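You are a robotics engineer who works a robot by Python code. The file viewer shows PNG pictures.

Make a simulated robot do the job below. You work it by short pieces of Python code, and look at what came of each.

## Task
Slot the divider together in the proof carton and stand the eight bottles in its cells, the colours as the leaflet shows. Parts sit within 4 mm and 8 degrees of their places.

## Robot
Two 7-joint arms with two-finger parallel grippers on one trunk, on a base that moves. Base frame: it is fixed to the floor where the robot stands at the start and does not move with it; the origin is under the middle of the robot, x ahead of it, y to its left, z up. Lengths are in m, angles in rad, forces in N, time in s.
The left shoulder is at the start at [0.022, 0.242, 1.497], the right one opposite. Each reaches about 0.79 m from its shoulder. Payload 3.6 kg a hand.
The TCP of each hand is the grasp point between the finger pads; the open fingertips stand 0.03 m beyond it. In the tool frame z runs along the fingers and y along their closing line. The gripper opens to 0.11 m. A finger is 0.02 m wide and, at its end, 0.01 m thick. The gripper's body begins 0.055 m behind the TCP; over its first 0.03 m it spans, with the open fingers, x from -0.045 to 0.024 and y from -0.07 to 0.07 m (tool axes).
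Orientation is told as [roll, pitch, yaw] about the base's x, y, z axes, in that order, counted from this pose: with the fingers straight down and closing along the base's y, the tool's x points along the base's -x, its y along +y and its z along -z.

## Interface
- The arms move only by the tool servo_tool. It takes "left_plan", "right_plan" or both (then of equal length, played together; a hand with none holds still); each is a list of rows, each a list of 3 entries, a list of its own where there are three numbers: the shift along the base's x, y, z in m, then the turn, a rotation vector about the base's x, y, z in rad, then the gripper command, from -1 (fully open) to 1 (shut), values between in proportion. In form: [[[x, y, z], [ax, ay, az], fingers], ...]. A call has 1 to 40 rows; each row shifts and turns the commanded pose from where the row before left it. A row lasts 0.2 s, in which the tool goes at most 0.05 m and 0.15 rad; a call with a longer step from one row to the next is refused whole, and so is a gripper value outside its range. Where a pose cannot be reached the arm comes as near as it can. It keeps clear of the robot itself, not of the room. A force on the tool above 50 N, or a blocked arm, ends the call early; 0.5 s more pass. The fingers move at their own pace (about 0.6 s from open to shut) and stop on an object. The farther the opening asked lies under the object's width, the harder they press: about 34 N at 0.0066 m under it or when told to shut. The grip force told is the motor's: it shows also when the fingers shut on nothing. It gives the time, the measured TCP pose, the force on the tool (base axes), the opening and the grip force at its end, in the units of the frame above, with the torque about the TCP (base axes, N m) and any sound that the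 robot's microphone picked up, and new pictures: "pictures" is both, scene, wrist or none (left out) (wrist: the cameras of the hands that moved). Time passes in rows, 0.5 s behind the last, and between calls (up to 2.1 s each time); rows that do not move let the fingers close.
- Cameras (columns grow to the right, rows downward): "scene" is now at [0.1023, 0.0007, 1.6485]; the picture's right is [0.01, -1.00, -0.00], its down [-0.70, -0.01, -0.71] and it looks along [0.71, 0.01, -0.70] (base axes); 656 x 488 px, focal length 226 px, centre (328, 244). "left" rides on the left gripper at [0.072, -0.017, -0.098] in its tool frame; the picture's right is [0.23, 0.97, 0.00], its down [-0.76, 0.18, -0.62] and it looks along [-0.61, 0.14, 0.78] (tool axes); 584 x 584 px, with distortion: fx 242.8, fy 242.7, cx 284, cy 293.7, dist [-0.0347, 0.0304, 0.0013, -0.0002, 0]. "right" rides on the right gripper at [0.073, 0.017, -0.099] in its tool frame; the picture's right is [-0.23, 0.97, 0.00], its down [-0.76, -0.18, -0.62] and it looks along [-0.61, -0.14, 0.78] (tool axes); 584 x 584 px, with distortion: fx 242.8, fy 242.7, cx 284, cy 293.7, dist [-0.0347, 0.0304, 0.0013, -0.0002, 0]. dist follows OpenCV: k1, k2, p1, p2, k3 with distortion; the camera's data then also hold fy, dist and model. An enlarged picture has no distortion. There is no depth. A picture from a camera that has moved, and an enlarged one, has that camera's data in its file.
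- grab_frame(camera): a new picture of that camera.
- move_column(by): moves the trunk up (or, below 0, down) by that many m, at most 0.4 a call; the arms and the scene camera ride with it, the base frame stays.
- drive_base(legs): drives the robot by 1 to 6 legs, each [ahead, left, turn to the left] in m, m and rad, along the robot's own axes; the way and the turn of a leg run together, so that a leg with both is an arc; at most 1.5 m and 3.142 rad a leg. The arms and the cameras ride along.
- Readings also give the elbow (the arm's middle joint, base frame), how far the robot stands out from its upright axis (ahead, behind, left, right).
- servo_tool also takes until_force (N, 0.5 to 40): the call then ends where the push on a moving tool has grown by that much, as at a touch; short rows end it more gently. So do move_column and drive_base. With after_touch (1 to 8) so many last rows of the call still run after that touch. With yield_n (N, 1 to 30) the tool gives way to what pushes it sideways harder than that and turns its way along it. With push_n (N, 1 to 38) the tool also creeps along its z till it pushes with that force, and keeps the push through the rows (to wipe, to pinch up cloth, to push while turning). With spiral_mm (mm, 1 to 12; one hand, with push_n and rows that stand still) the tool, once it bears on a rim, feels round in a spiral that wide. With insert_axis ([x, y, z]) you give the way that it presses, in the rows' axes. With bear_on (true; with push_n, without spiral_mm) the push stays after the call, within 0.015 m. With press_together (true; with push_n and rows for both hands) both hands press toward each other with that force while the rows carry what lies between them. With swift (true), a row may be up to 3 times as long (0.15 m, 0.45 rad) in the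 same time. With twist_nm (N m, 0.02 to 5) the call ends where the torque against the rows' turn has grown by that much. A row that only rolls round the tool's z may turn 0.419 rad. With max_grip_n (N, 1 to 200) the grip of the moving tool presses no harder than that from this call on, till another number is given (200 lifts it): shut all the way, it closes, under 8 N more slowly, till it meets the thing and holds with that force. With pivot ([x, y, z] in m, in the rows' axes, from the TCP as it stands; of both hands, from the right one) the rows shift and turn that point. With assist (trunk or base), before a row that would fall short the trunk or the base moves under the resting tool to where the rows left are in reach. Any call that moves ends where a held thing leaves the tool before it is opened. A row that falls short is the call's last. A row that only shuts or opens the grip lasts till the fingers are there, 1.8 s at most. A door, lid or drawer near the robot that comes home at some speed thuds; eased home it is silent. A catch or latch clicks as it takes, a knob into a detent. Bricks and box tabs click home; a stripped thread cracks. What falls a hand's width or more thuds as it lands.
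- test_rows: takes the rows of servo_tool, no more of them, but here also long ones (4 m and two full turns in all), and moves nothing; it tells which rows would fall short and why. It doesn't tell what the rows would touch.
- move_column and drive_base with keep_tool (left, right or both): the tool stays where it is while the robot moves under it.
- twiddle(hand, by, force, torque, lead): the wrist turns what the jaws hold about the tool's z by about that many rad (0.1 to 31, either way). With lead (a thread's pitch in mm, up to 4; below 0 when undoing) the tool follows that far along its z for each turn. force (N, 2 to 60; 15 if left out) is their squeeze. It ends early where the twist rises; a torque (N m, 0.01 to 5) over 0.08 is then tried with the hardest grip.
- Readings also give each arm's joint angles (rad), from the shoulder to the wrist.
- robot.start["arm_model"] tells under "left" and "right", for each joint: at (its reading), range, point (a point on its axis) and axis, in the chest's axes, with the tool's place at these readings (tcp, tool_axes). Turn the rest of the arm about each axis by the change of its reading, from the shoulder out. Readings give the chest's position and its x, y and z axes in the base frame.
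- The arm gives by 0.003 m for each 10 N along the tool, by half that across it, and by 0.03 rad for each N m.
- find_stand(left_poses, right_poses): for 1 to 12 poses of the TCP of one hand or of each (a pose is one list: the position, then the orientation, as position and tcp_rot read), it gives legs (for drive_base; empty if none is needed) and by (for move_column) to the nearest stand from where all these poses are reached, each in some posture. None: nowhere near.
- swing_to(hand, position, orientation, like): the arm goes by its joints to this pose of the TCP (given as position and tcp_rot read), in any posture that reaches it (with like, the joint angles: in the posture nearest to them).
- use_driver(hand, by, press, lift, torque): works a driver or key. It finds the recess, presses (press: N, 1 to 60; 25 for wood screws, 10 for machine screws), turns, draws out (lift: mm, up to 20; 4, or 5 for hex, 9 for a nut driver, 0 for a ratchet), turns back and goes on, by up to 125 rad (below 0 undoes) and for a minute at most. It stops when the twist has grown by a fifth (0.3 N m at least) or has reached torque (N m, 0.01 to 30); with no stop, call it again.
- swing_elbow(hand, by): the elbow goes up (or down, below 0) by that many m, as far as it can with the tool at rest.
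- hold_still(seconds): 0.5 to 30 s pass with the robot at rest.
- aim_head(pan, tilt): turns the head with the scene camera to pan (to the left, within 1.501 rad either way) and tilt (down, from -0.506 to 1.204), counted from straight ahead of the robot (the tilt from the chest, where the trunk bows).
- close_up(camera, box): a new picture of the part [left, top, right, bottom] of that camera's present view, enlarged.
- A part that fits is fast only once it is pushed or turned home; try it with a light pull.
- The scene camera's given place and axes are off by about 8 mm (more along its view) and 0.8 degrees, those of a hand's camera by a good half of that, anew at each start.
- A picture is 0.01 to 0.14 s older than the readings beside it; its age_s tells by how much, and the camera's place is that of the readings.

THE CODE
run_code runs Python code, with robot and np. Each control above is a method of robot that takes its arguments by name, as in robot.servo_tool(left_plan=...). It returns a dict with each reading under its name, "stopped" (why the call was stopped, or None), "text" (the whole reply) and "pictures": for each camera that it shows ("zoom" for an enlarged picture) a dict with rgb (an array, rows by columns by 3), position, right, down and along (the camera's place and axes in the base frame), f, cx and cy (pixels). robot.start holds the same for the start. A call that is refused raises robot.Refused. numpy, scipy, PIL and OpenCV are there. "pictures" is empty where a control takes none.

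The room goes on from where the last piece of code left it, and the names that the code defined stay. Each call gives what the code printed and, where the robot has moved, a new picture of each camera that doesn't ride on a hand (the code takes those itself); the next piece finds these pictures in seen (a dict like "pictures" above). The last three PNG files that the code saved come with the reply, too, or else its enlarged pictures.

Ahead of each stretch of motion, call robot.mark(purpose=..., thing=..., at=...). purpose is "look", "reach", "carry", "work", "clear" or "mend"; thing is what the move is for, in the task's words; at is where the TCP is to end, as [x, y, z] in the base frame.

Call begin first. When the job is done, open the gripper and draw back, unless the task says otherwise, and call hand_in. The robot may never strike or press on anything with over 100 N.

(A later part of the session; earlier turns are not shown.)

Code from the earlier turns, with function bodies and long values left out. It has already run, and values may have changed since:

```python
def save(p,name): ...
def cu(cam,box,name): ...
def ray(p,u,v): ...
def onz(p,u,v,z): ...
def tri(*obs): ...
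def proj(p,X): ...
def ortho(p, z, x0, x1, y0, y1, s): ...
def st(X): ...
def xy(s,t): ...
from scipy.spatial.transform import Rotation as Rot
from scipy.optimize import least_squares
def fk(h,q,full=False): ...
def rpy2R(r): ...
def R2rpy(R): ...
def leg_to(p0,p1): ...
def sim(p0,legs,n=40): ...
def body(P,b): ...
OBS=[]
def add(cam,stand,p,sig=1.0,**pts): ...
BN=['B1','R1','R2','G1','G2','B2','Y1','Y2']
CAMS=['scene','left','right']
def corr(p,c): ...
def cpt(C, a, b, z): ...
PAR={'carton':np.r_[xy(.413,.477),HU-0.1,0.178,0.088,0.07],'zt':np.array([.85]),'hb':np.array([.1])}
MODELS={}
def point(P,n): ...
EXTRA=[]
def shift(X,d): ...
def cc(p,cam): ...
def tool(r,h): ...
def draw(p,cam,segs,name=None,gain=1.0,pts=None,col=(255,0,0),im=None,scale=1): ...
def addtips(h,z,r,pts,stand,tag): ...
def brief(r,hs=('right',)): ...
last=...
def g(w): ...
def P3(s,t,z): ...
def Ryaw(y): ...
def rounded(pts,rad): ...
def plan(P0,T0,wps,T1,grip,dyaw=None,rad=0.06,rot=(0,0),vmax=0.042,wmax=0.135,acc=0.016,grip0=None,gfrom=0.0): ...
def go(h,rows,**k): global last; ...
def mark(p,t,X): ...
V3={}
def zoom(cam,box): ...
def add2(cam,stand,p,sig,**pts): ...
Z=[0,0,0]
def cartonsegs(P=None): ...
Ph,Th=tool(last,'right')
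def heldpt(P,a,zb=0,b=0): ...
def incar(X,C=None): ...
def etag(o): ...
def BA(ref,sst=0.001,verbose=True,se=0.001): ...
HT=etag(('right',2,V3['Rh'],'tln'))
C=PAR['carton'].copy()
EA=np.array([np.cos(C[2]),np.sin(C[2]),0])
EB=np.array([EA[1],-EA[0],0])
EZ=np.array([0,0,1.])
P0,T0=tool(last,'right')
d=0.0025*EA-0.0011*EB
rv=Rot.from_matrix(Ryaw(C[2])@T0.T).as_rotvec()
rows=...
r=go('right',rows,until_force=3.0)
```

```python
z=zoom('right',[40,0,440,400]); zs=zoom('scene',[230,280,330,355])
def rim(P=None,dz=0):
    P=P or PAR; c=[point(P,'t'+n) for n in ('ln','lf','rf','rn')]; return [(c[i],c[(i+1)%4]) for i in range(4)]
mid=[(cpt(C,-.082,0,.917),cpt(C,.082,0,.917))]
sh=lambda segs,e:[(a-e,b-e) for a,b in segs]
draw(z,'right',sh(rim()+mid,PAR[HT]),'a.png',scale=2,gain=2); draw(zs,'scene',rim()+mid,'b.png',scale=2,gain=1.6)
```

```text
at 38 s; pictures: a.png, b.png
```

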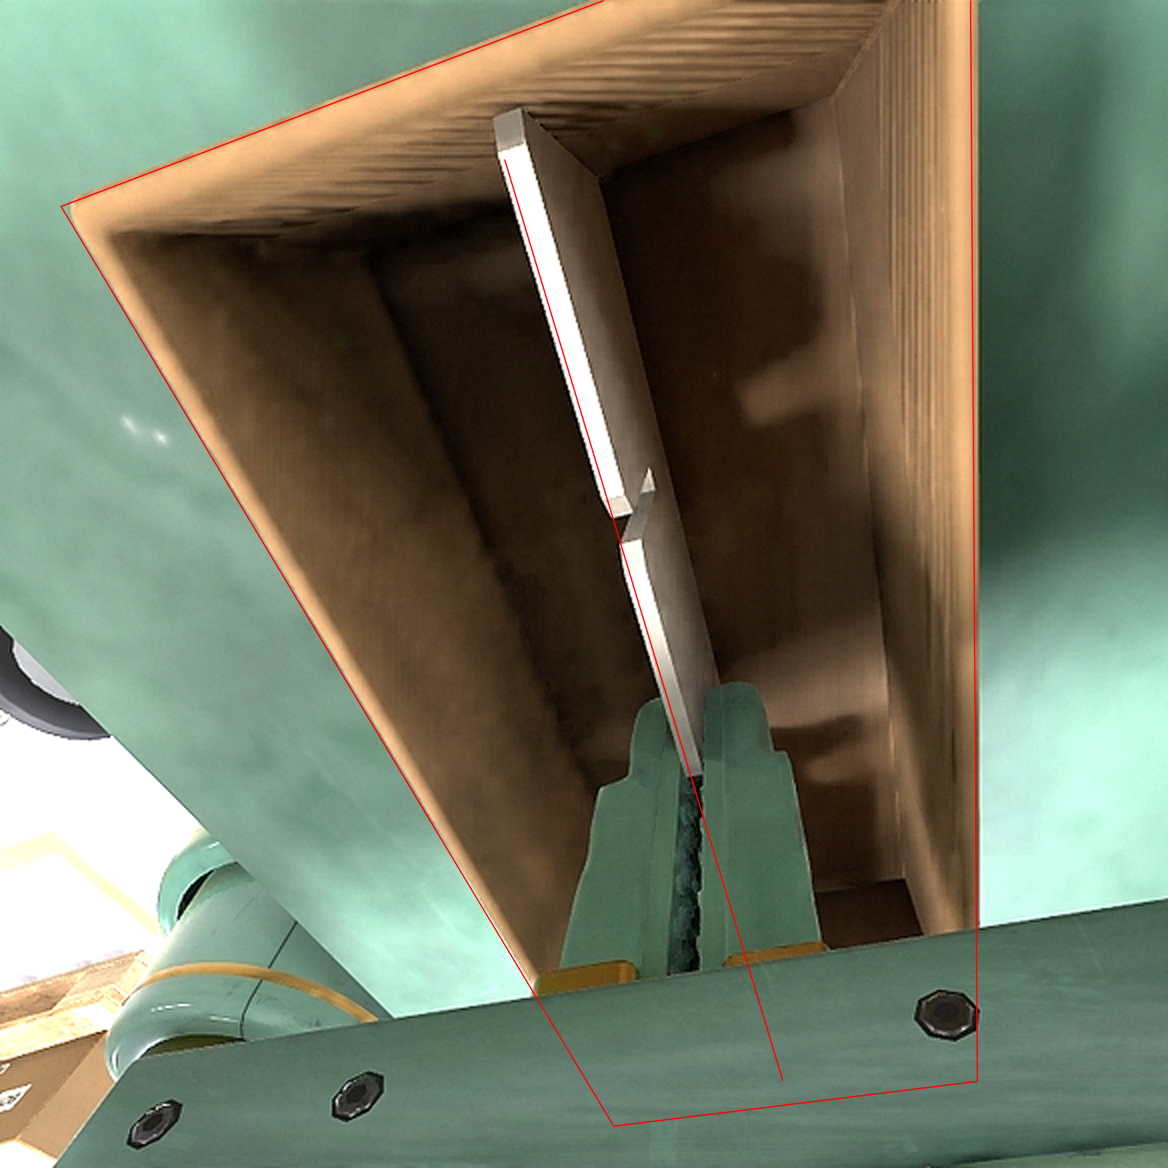

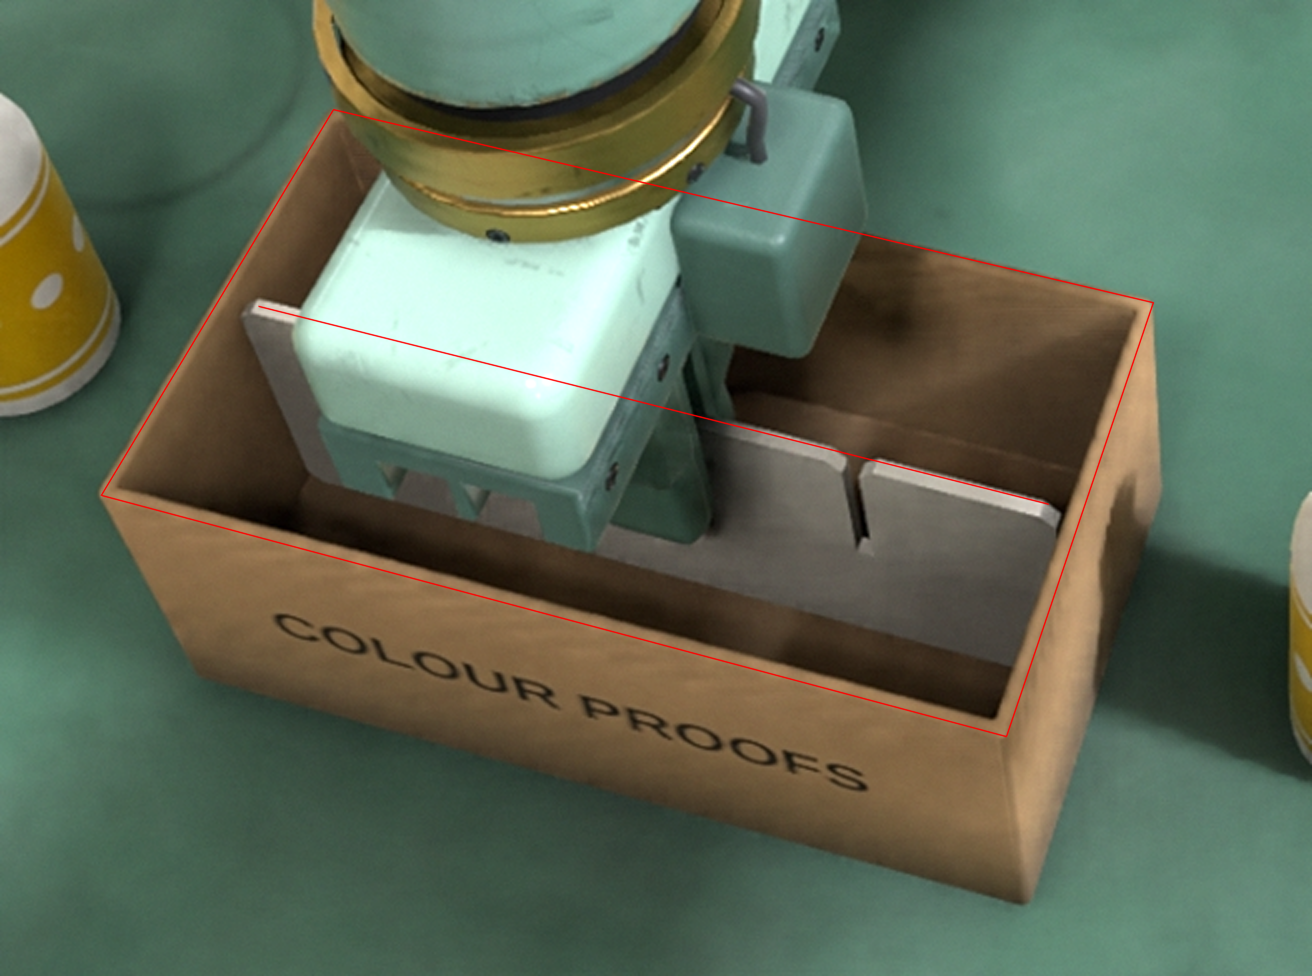

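```python
P0,T0=tool(last,'right'); mark('clear','long divider strip',P0+[0,0,0.06])
r=go('right',[[Z,Z,g(0.007)],[Z,Z,g(0.016)]])
z=cu('right',[60,0,480,420],'a.png')
```

```text
t 39.3 stopped None chest z 1.2732
right [0.9524, 0.0009, 0.9213] [0.3918 0.4816] [-0.003, -0.002, 0.602] F [-0.7, 0.5, -0.4] T [-0.03, -0.02, -0.03] w 0.0161 0.0 
   q [1.286, 0.705, -1.641, 1.892, -2.429, 1.642, 0.169] elbow [1.0622, 0.2628, 1.1759]
  !! left_mean force: [0.2, 0.05, -0.08]
  !! right_mean force: [-0.03, 0.0, 0.39]
  !! right joints allow a turn about the tool's z of: [3.142, -3.491]
at 39 s; pictures: scene, a.png
```

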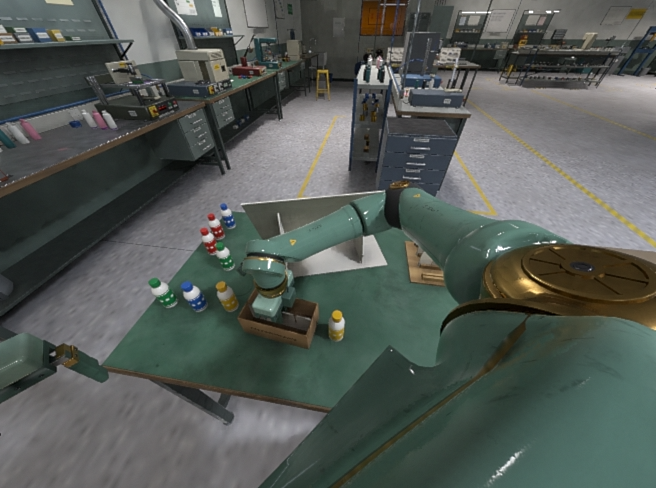

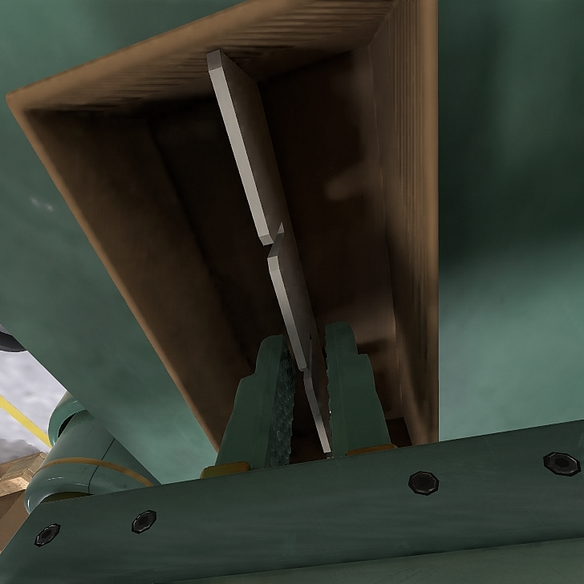

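```python
KR=np.r_[xy(0.8198,0.2668),0.712]
def fetch_strip(i,first=False):
    P0,T0=tool(last,'right'); G=cpt(KR,0.021,-0.05*i,0.926)
    y0=R2rpy(T0)[2]
    rows=plan(P0,T0,[P0+[0,0,0.085],P3(.55,.41,1.02),P3(.68,.345,1.02),P3(.80,.29,1.005),G+[0,0,0.072],G],Ryaw(KR[2]),g(0.028),dyaw=KR[2]-y0,rad=[0.04,0.06,0.06,0.06,0.03],rot=(0.06,0.05 if first else 0.1),grip0=g(0.016),gfrom=0.04)
    t_=robot.test_rows(right_plan=rows)['text']; print(len(rows),t_); assert t_.startswith('every')
    mark('reach','cross divider strip',G)
    r=go('right',rows); print('err',np.array(r['right_position'])-G); return G
G=fetch_strip(1,True)
z=cu('right',[110,60,450,400],'a.png'); zs=zoom('scene',[230,280,330,355]); draw(zs,'scene',rim()+mid,'b.png',scale=2,gain=1.4)
```

```text
19 every row is in reach
t 43.5 stopped None chest z 1.2744
right [1.1158, 0.498, 0.9257] [0.8431 0.2169] [0.004, 0.0, 0.711] F [-0.3, -0.2, -0.1] T [0.04, 0.02, 0.01] w 0.0284 0.0 
   q [1.422, 1.789, -1.936, 1.508, -1.787, 1.154, -1.316] elbow [1.3408, 0.4006, 1.2735]
  !! right joints allow a turn about the tool's z of: [4.363, -1.571]
err [ 0.0013  0.0013 -0.0003]
at 43 s; pictures: scene, a.png, b.png
```

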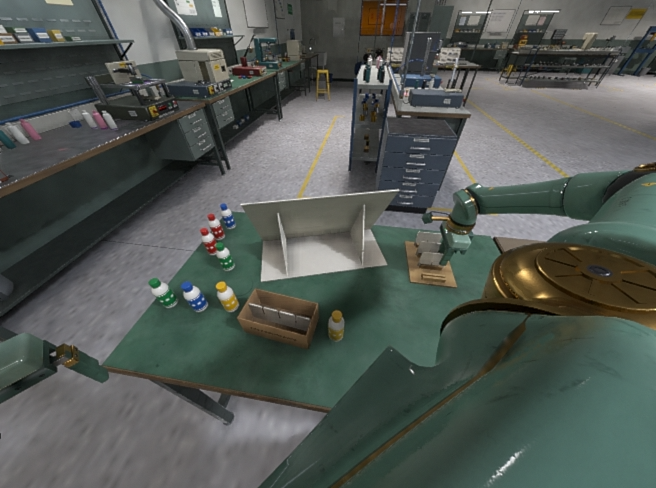

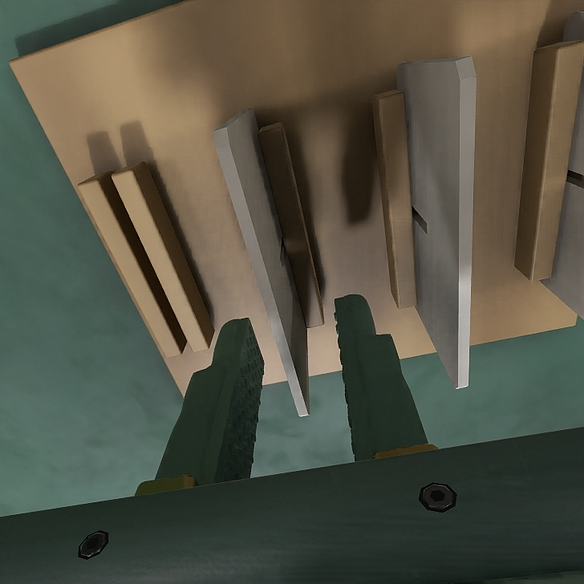

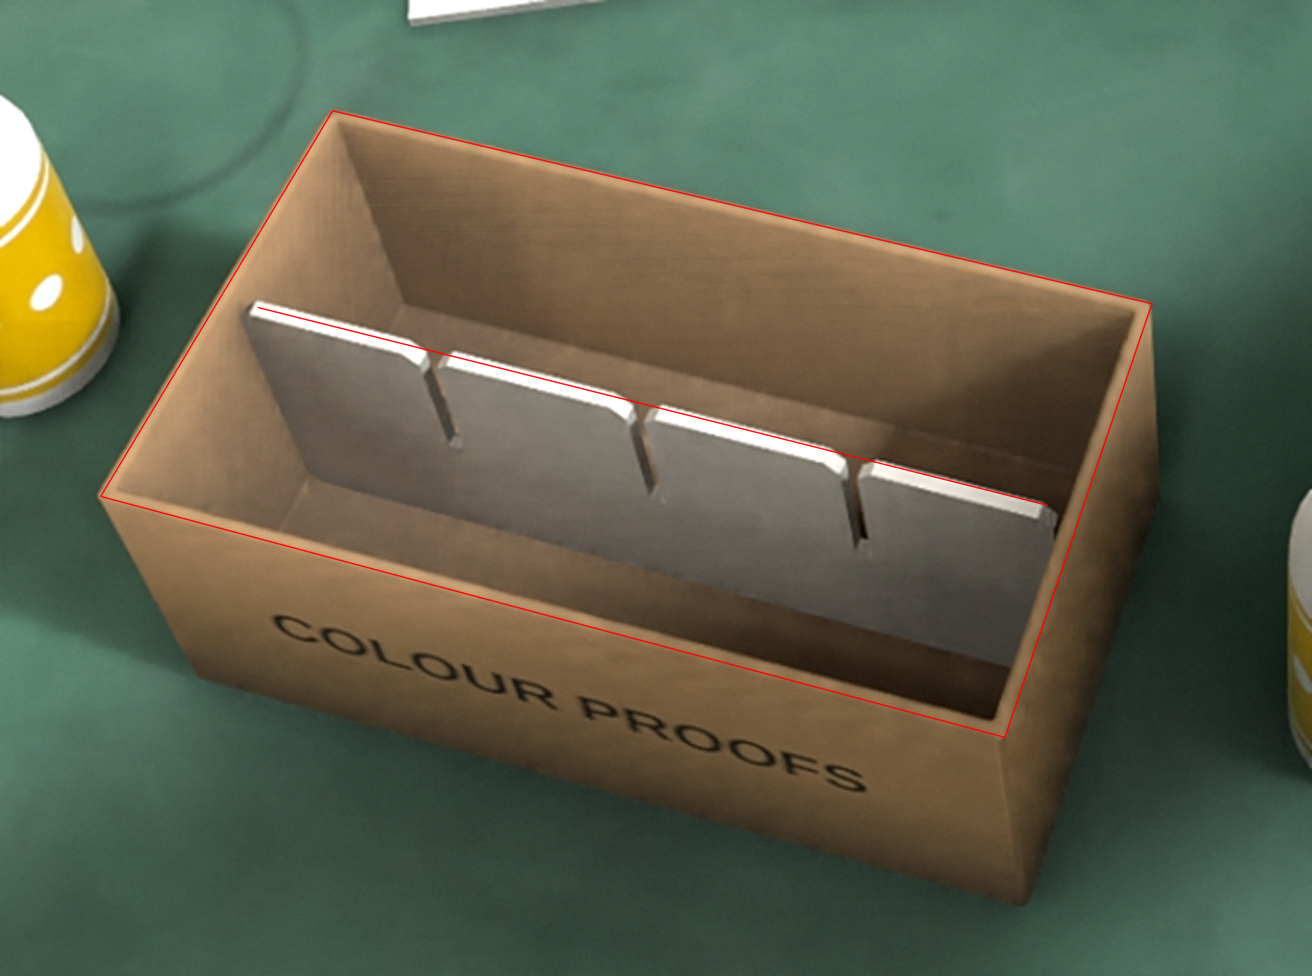

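```python
def h2(u,v): return ((u+.5)/2-.5,(v+.5)/2-.5)
q=cc(zs,'scene')
for uv in [(257,305),(414,343),(452,355),(617,396),(659,409),(829,453),(876,464),(1043,509)]: print(incar(onz(q,*h2(*uv),0.917)))
def carry_strip(a,off,zh=1.0):
    P0,T0=tool(last,'right')
    hov=cpt(C,a,-off,zh)
    rows=plan(P0,T0,[P0+[0,0,0.075],P3(.80,.29,1.02),P3(.68,.35,1.035),P3(.55,.40,1.045),hov+[0,0,0.04],hov],Ryaw(C[2]+np.pi/2),1.0,dyaw=C[2]+np.pi/2-R2rpy(T0)[2],rad=[0.03,0.06,0.06,0.06,0.03],rot=(0.09,0.03))
    t_=robot.test_rows(right_plan=rows)['text']; print(len(rows),t_); assert t_.startswith('every')
    mark('carry','cross divider strip',cpt(C,a,-off,0.922))
    r=go('right',rows); print('err',np.array(r['right_position'])-hov,incar(r['right_position']))
r=go('right',[[Z,Z,g(0.012)],[Z,Z,1.0]])
assert 0.001<r['right_width']<0.005
off=st(r['right_position'])[0]-0.8204; print(off)
carry_strip(0.0,off)
zr=zoom('right',[110,60,450,400]); zs=zoom('scene',[222,262,342,355])
slots=[(cpt(C,a,-.004,.917),cpt(C,a,.004,.917)) for a in (-.0437,0,.0437)]
draw(zr,'right',rim()+mid+slots,'a.png',scale=2,gain=1.6); draw(zs,'scene',rim(),'b.png',scale=2,gain=1.4)
```

```text
[-0.0823 -0.0004  0.917 ]
[-0.0484 -0.0007  0.917 ]
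[-0.04   -0.0002  0.917 ]
[-0.0052 -0.0002  0.917 ]
[0.0037 0.0003 0.917 ]
[0.0387 0.0006 0.917 ]
[0.0481 0.0004 0.917 ]
[0.0816 0.001  0.917 ]
t 44.2 stopped None chest z 1.2744
right [1.1159, 0.4975, 0.9262] [0.8428 0.2173] [0.003, 0.0, 0.711] F [1.4, -1.9, 1.3] T [-0.08, -0.11, -0.01] w 0.0023 34.4 
   q [1.422, 1.787, -1.934, 1.506, -1.787, 1.159, -1.319] elbow [1.3408, 0.4006, 1.2735]
  !! left_mean force: [-0.08, -0.29, -0.09]
  !! right_mean force: [0.49, -0.06, 0.34]
  !! right joints allow a turn about the tool's z of: [4.363, -1.571]
0.022447299999999837
18 every row is in reach
t 48.3 stopped None chest z 1.2729
right [0.9354, 0.0181, 1.0004] [0.3904 0.4575] [-0.001, 0.003, 2.182] F [0.4, -0.1, 0.4] T [-0.02, -0.02, -0.01] w 0.0023 34.0 
   q [1.433, 0.771, -1.566, 1.946, -2.334, 1.801, -1.529] elbow [1.0634, 0.2769, 1.2199]
  !! right joints allow a turn about the tool's z of: [4.887, -1.571]
err [-0.001  -0.0011  0.0004] [-0.0014 -0.0221  1.0004]
at 48 s; pictures: scene, a.png, b.png
```

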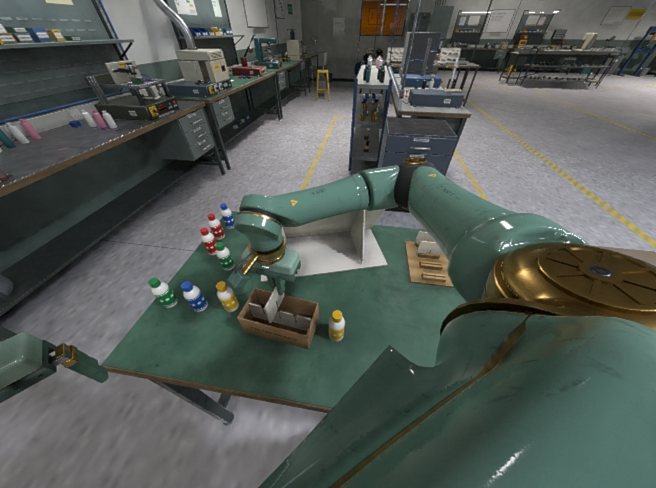

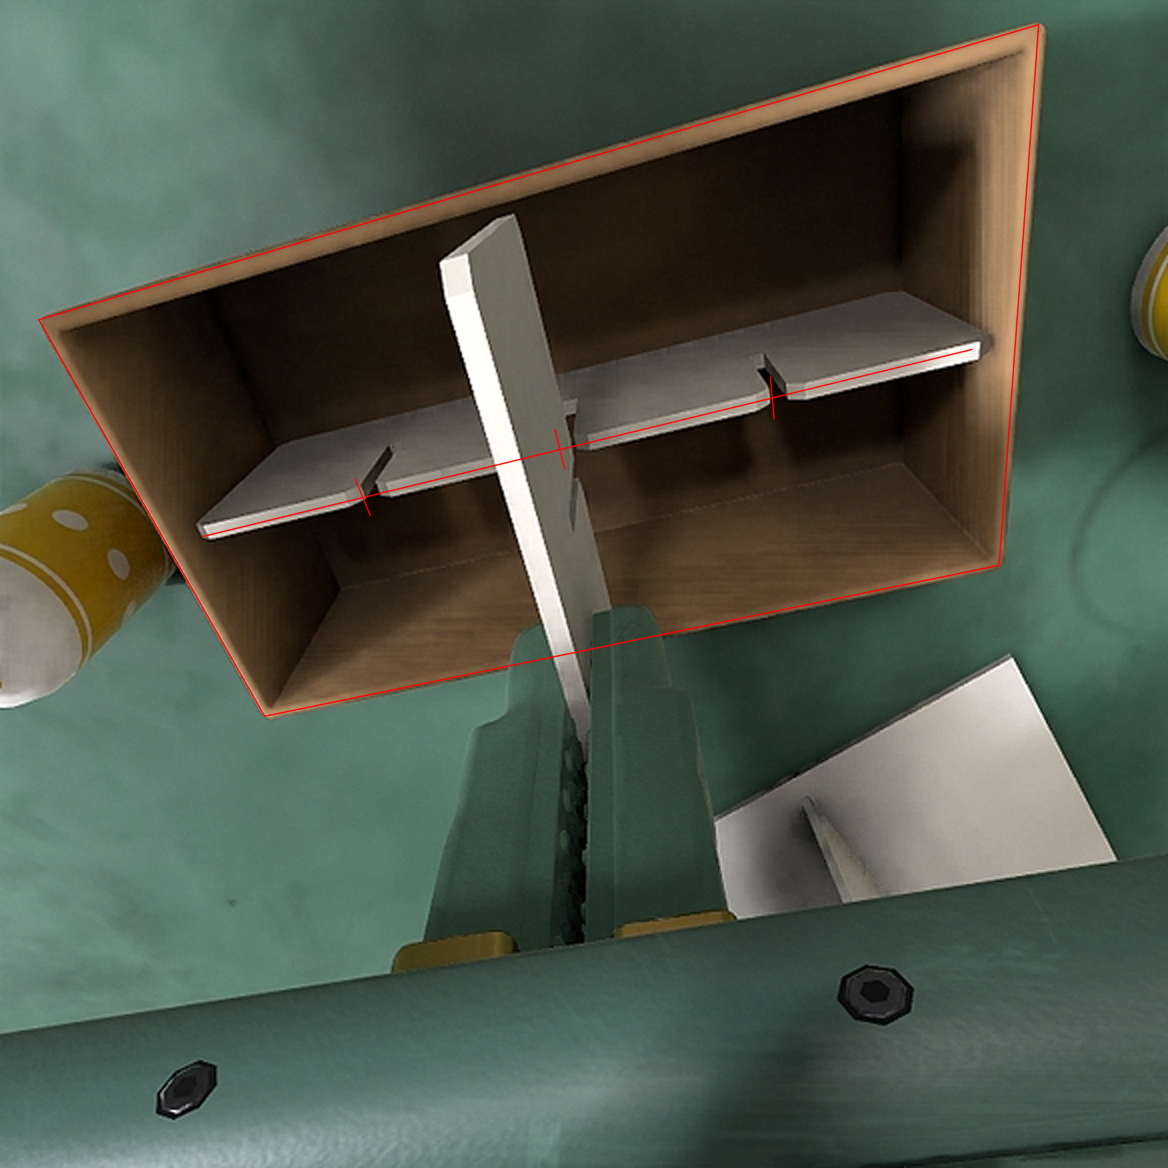

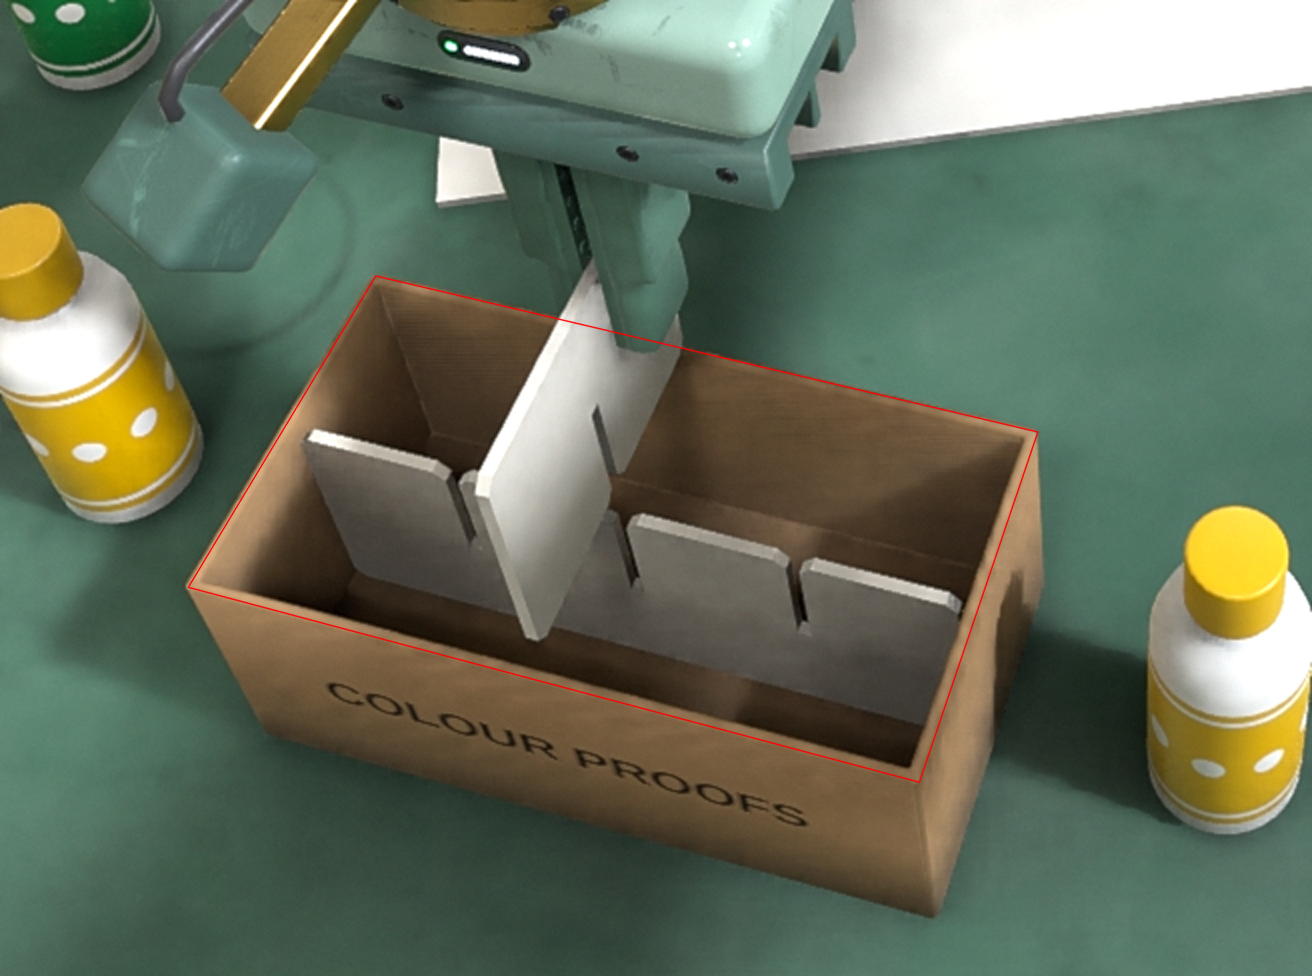

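```python
qr,qs=cc(zr,'right'),cc(zs,'scene'); P0,T0=tool(last,'right')
for n,a_,b_ in [('top end',(459,294),(486,474)),('chamfer',(454,262),(483,497)),('bottom',(505,217),(531,637)),('long lo',(978,350),(318,436)),('long hi',(208,531),(950,596)),('k0lo',(805,391),(436,464)),('k2lo',(388,489),(775,552)),('k2hi',(345,499),(817,563))]:
    X,e=tri((qr,*h2(*a_)),(qs,*h2(*b_))); print(n,incar(X),e,'tool',T0.T@(X-P0))
def stripsegs(P0,T0,off,zt=0.005,hw=0.0413,H=0.0666,y0=0):
    s=[]
    for y in (-.0015,.0015):
        o=[(-hw,.003),(-hw+.003,0),(hw-.003,0),(hw,.003),(hw,H-.003),(hw-.003,H),(.005,H),(.002,H-.003),(.002,H/2),(-.002,H/2),(-.002,H-.003),(-.005,H),(-hw+.003,H),(-hw,H-.003)]
        c=[P0+T0@np.array([off+x,y+y0,zt+z_]) for x,z_ in o]; s+=[(c[i],c[(i+1)%len(c)]) for i in range(len(c))]
    return s
zs2=zoom('scene',[250,282,300,332])
draw(zr,'right',stripsegs(P0,T0,off),'a.png',scale=2,gain=1.3); draw(zs2,'scene',stripsegs(P0,T0,off)[:14],'b.png',scale=2,gain=1.2)
```

```text
top end [-0.0022  0.0374  0.9933] [0.0001, 0.0001] tool [0.0594 0.001  0.0072]
chamfer [-0.0021  0.0402  0.9893] [0.0004, 0.0004] tool [0.0622 0.001  0.0113]
bottom [-0.0022  0.0407  0.931 ] [0.0002, 0.0002] tool [0.0626 0.0012 0.0696]
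long lo [-0.0847 -0.0023  0.9112] [0.0006, 0.0006] tool [0.0191 0.0834 0.0892]
long hi [0.081  0.     0.9152] [0.0003, 0.0003] tool [ 0.0222 -0.0823  0.0854]
k0lo [-0.0504 -0.0008  0.9155] [0.0002, 0.0002] tool [0.0208 0.0492 0.0849]
k2lo [0.038  0.0001 0.9161] [0.0, 0.0] tool [ 0.0221 -0.0392  0.0844]
k2hi [ 0.0482 -0.0001  0.9152] [0.0001, 0.0001] tool [ 0.022  -0.0495  0.0853]
at 48 s; pictures: a.png, b.png
```

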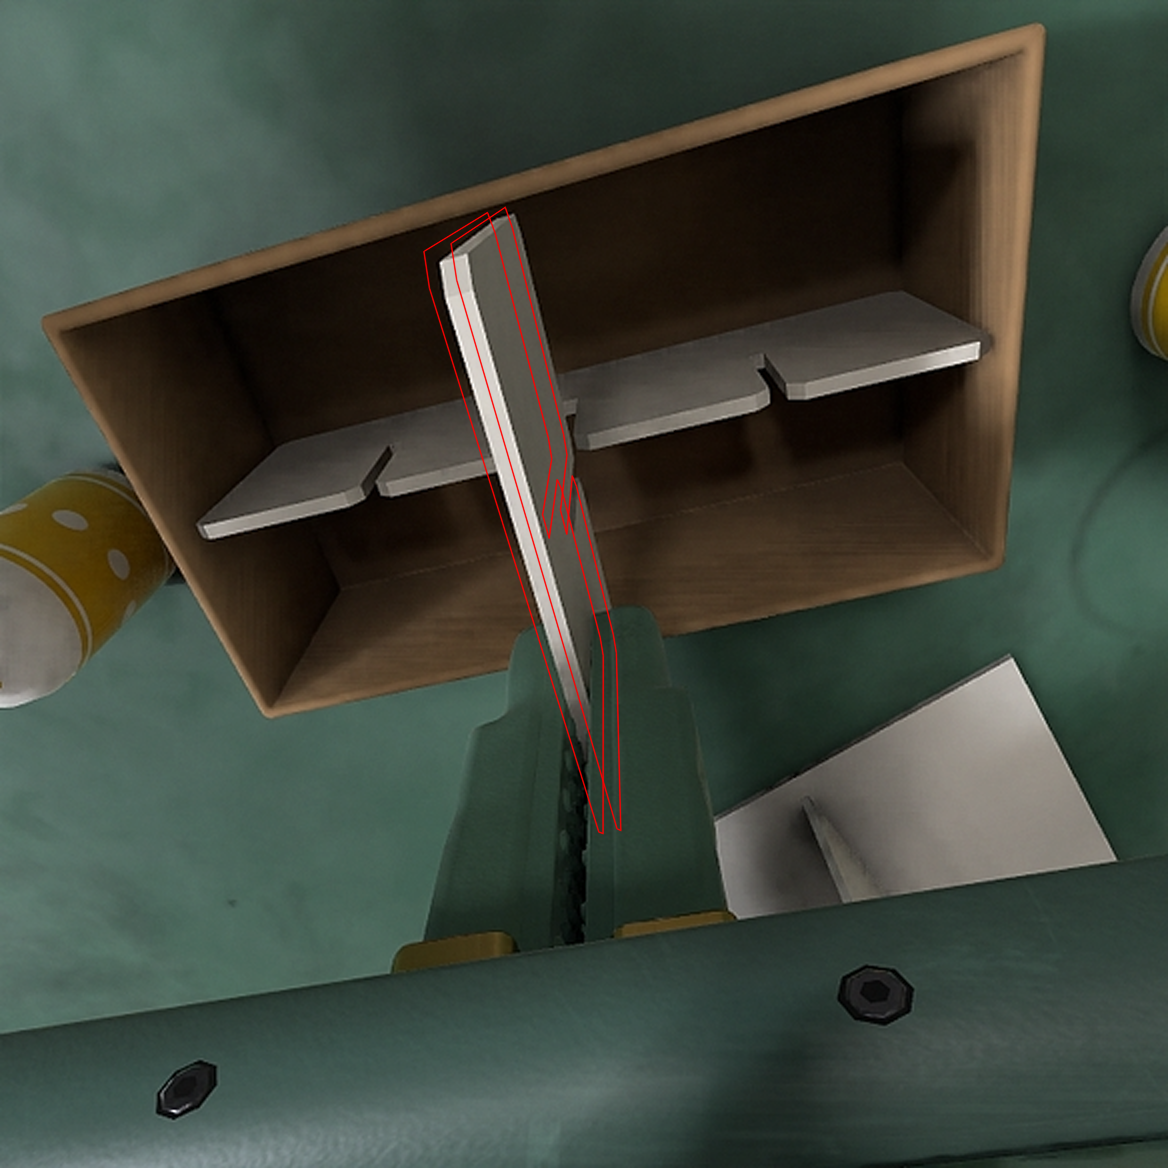

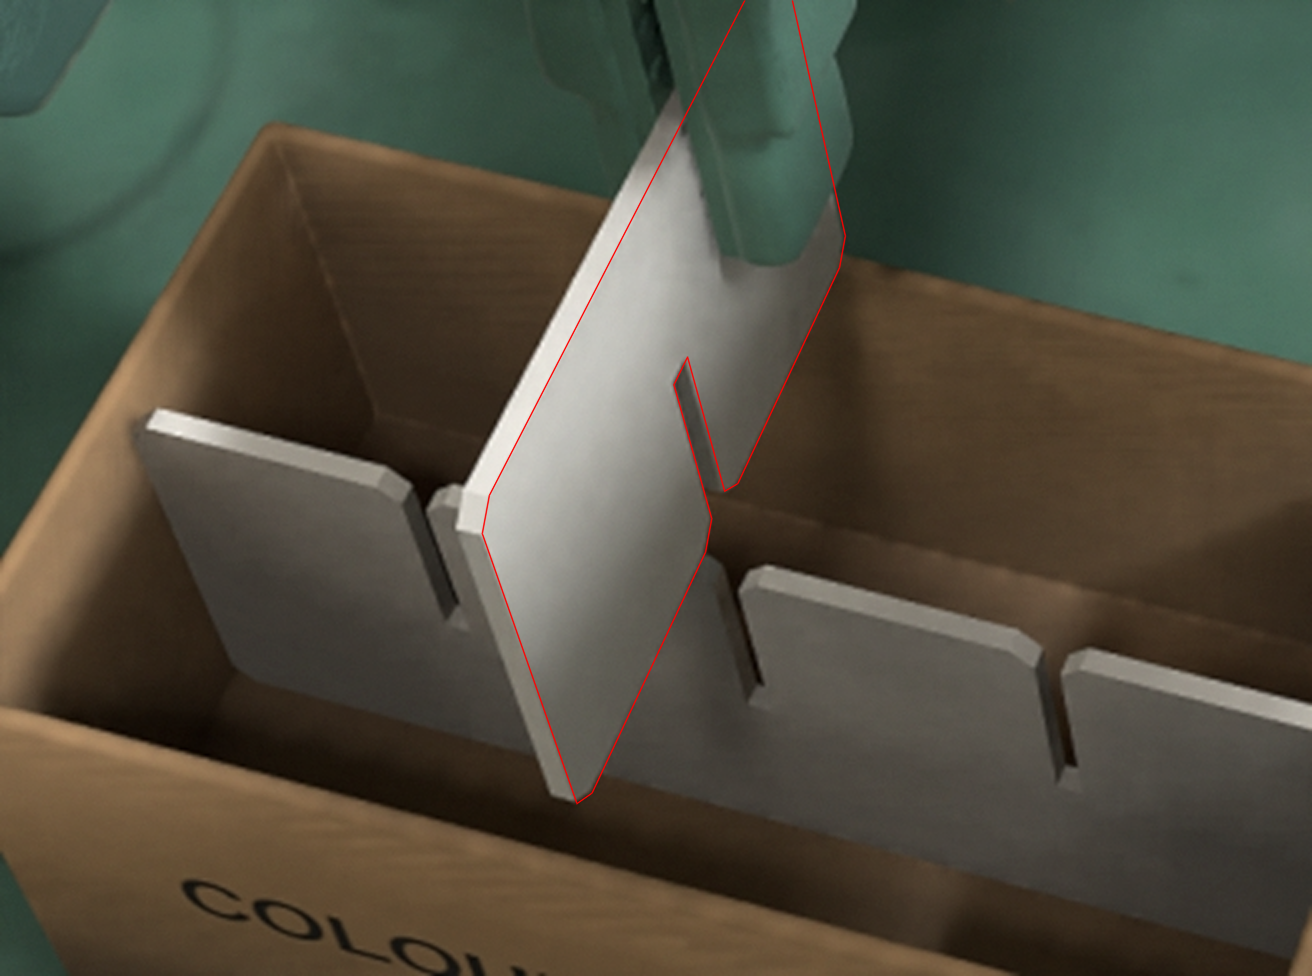

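```python
def lower(h,d,T1,zend,grip=1.0,F=3.0,extra=0.003):
    P0,T0=tool(last,h); rv=Rot.from_matrix(T1@T0.T).as_rotvec()
    rest=P0[2]-zend-0.018-0.004
    rows=[[(d/2-0.003*EZ).tolist(),(rv/2).tolist(),grip]]*2+[[[0,0,-.004],Z,grip]]*3+[[[0,0,-rest/4],Z,grip]]*4+[[[0,0,-.001],Z,grip]]*int(round((0.004+extra)*1000))
    r=go(h,rows,until_force=F); print(incar(r[h+'_position'])); return r
r=lower('right',0.001*EA,rpy2R([-0.0015,0.002,C[2]+np.pi/2+0.002]),0.9215)
zr=zoom('right',[60,0,480,420]); zs=zoom('scene',[222,262,342,355])
draw(zr,'right',rim(),'a.png',scale=1.5,gain=1.8); draw(zs,'scene',rim(),'b.png',scale=1.5,gain=1.4)
```

```text
t 51.5 stopped stopped in row 8 (right hand): the force on the tool changed by as much as was asked; the commanded pose now lies on the row's line, as far along as the tool got chest z 1.2728
right [0.9371, 0.0202, 0.9481] [0.3931 0.457 ] [-0.001, 0.002, 2.179] F [0.2, -0.3, 0.4] T [0.02, 0.0, 0.01] w 0.0023 34.2 
   q [1.332, 0.754, -1.599, 1.888, -2.386, 1.693, -1.501] elbow [1.0669, 0.2751, 1.1937]
  !! right joints allow a turn about the tool's z of: [4.887, -1.745]
  !! stopped in row 8 (right hand): the force on the tool changed by as much as was asked; the commanded pose now lies on the row's line, as far along as the tool got
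[ 0.0012 -0.0228  0.9481]
at 51 s; pictures: scene, a.png, b.png
```

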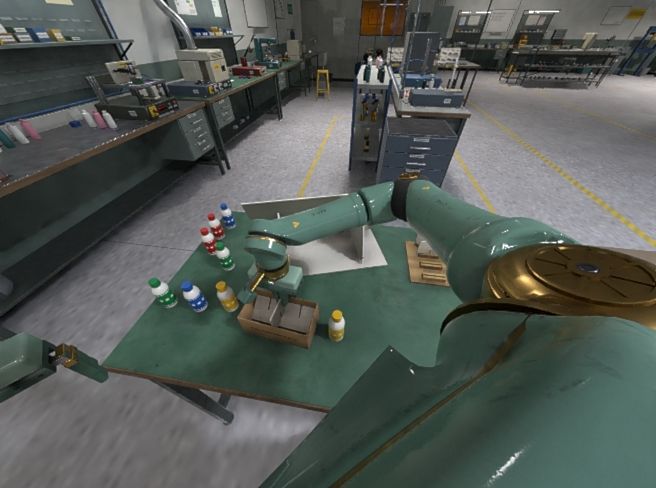

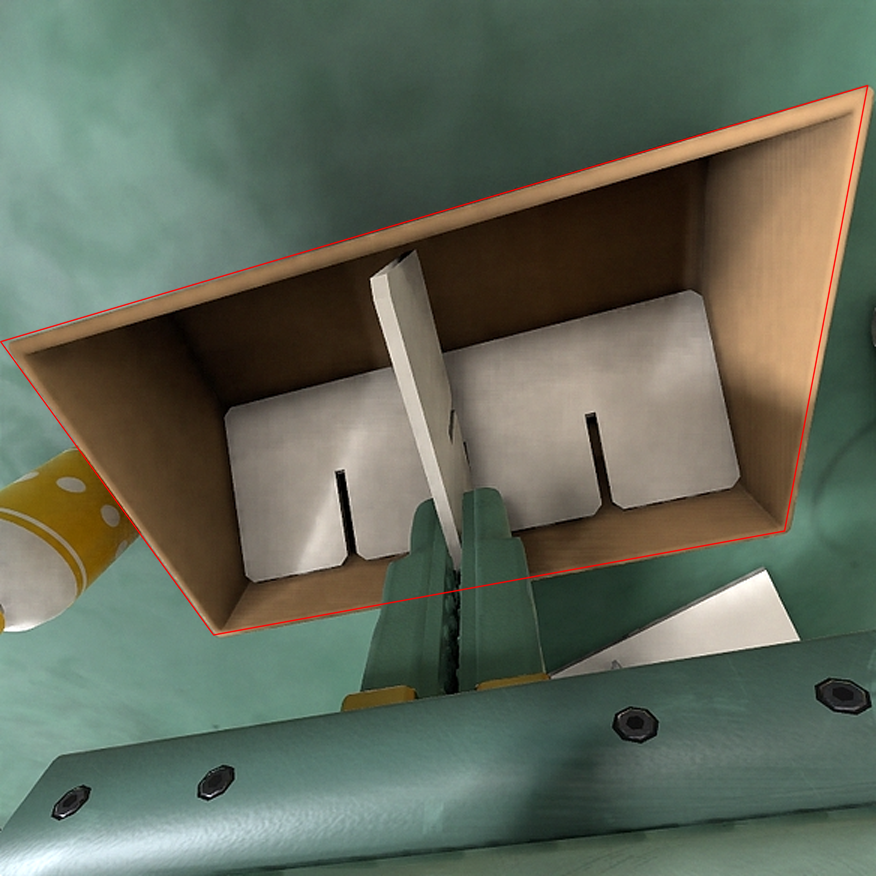

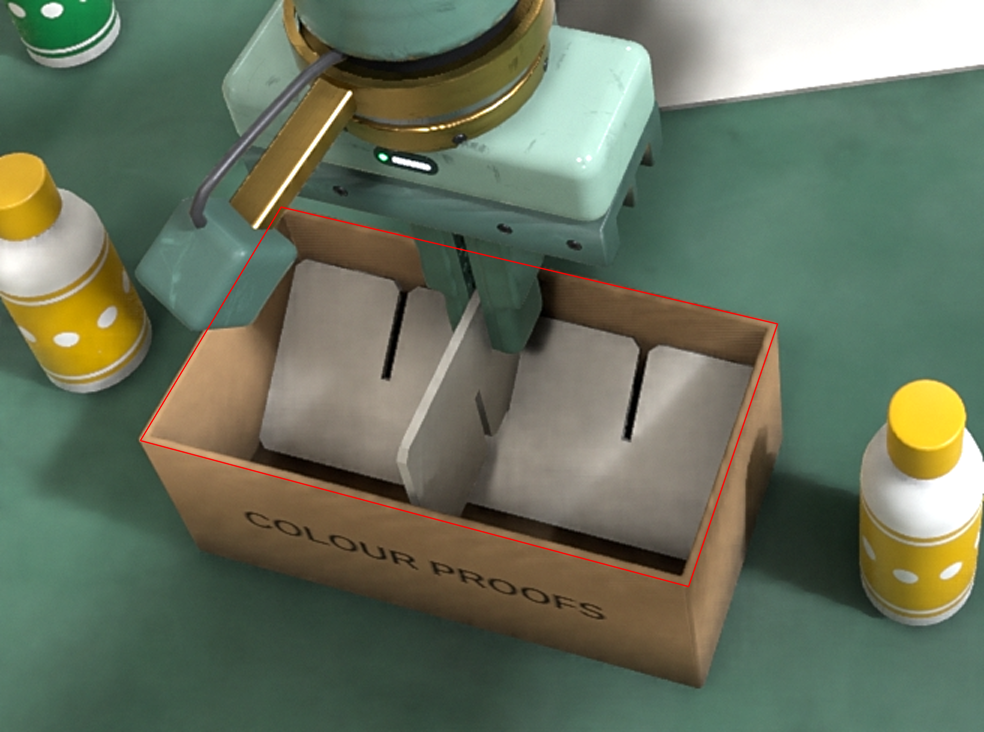

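```python
def h15(u,v): return ((u+.5)/1.5-.5,(v+.5)/1.5-.5)
qr,qs=cc(zr,'right'),cc(zs,'scene')
for n,a_,b_ in [('slot0 end',(590,413),(386,379)),('slot2 end',(340,470),(626,440)),('top lo',(735,488),(303,260)),('bot lo',(694,290),(267,451)),('k2 top lo',(363,560),(632,338))]:
    X,e=tri((qr,*h15(*a_)),(qs,*h15(*b_))); print(n,incar(X),e)
def shoulder(r,h): return np.array(r['chest position'])+np.array(r['chest axes']).T@np.array([0.0194,0.2418*(1 if h=='left' else -1),0])
for h in ('left','right'): print(h,st(shoulder(last,h)),shoulder(last,h)[2])
PL,TL=tool(last,'left')
for tgt in (cpt(C,-.02,-0.055,0.945),cpt(C,0,-0.032,0.884)):
    rows=plan(PL,TL,[np.r_[tgt[:2],1.03],tgt],Ryaw(C[2]),0,dyaw=C[2]-(R2rpy(TL)[2]%(2*np.pi)),rot=(0,0.06))
    print(len(rows),robot.test_rows(left_plan=rows)['text'])
q=cc(V3['Rfull'],'right')
for uv in [(128,262),(116,290),(106,322),(160,300),(190,340)]:
    print([ (st(onz(q,*uv,z_)),z_) for z_ in (0.4,0.55,0.7)])
for uv in [(100,240),(43,210),(8,148),(45,275)]: print('truck',st(onz(q,*uv,0.0)),st(onz(q,*uv,0.12)))
```

```text
slot0 end [-0.0461 -0.0177  0.8704] [0.0, 0.0]
slot2 end [ 0.043  -0.017   0.8722] [0.0003, 0.0003]
top lo [-0.0859 -0.0431  0.8925] [0.0009, 0.0009]
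bot lo [-0.0878  0.0049  0.8408] [0.0008, 0.0008]
k2 top lo [ 0.0387 -0.0406  0.897 ] [0.0004, 0.0004]
left [0.4073 1.023 ] 1.2712169599999998
right [0.716  0.6507] 1.2712169599999998
23 left hand would fall short: row 16, 17, 18, 19, 20, 21 (row 16: the arm would meet the other arm; short by 0.008 m and 0.052 rad; no clear posture reaches the last pose from here; it does with the base 0.0 m ahead and -0.1 to the left; with assist the robot looks for a place from which the rows are in reach)
23 left hand would fall short: row 14, 15, 16, 17, 18, 19, 22 (row 14: the arm would meet the other arm; short by 0.009 m and 0.052 rad; the last pose is in reach with the trunk moved by -0.25 m; with assist the robot looks for a place from which the rows are in reach)
[(array([0.541 , 1.0955]), 0.4), (array([0.4944, 0.9578]), 0.55), (array([0.4478, 0.82  ]), 0.7)]
[(array([0.6222, 1.2225]), 0.4), (array([0.5581, 1.0574]), 0.55), (array([0.4939, 0.8923]), 0.7)]
[(array([0.7405, 1.3851]), 0.4), (array([0.6509, 1.1849]), 0.55), (array([0.5613, 0.9848]), 0.7)]
[(array([0.7163, 1.0989]), 0.4), (array([0.6319, 0.9604]), 0.55), (array([0.5475, 0.8219]), 0.7)]
[(array([0.9498, 1.119 ]), 0.4), (array([0.8151, 0.9762]), 0.55), (array([0.6804, 0.8334]), 0.7)]
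truck [0.5163 1.5042] [0.4953 1.3895]
truck [0.317  1.6285] [0.3178 1.5002]
truck [0.1067 1.5219] [0.1305 1.4052]
truck [0.5813 1.9506] [0.5532 1.787 ]
at 51 s; pictures: scene
```

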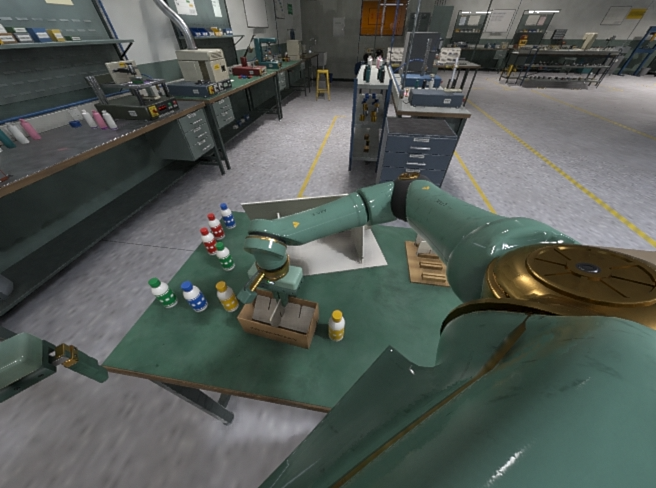

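```python
P0,T0=tool(last,'right'); W=P3(.585,.395,1.04)
rows=[[[0,0,.004],Z,1.0],[[0,0,.008],Z,1.0],[[0,0,.010],Z,1.0]]+plan(P0+[0,0,.022],T0,[np.r_[P0[:2],1.04],W],T0,1.0,rad=0.035)
t_=robot.test_rows(right_plan=rows)['text']; print(len(rows),t_); assert t_.startswith('every')
mark('mend','cross divider strip',W)
r=go('right',rows)
zr=zoom('right',[300,20,584,304]); zs=zoom('scene',[222,262,342,355])
draw(zr,'right',rim(),'a.png',scale=1.5,gain=1.5); draw(zs,'scene',rim(),'b.png',scale=2,gain=1.4)
```

```text
12 every row is in reach
t 54.4 stopped None chest z 1.2728
right [1.0391, 0.193, 1.0413] [0.5839 0.3949] [-0.001, 0.002, 2.179] F [-0.1, 0.1, -0.4] T [0.0, 0.05, 0.0] w 0.0023 33.7 
   q [1.499, 1.491, -1.569, 2.334, -2.232, 1.772, -1.85] elbow [1.2446, 0.3932, 1.2628]
  !! right joints allow a turn about the tool's z of: [4.887, -1.047]
at 54 s; pictures: scene, a.png, b.png
```

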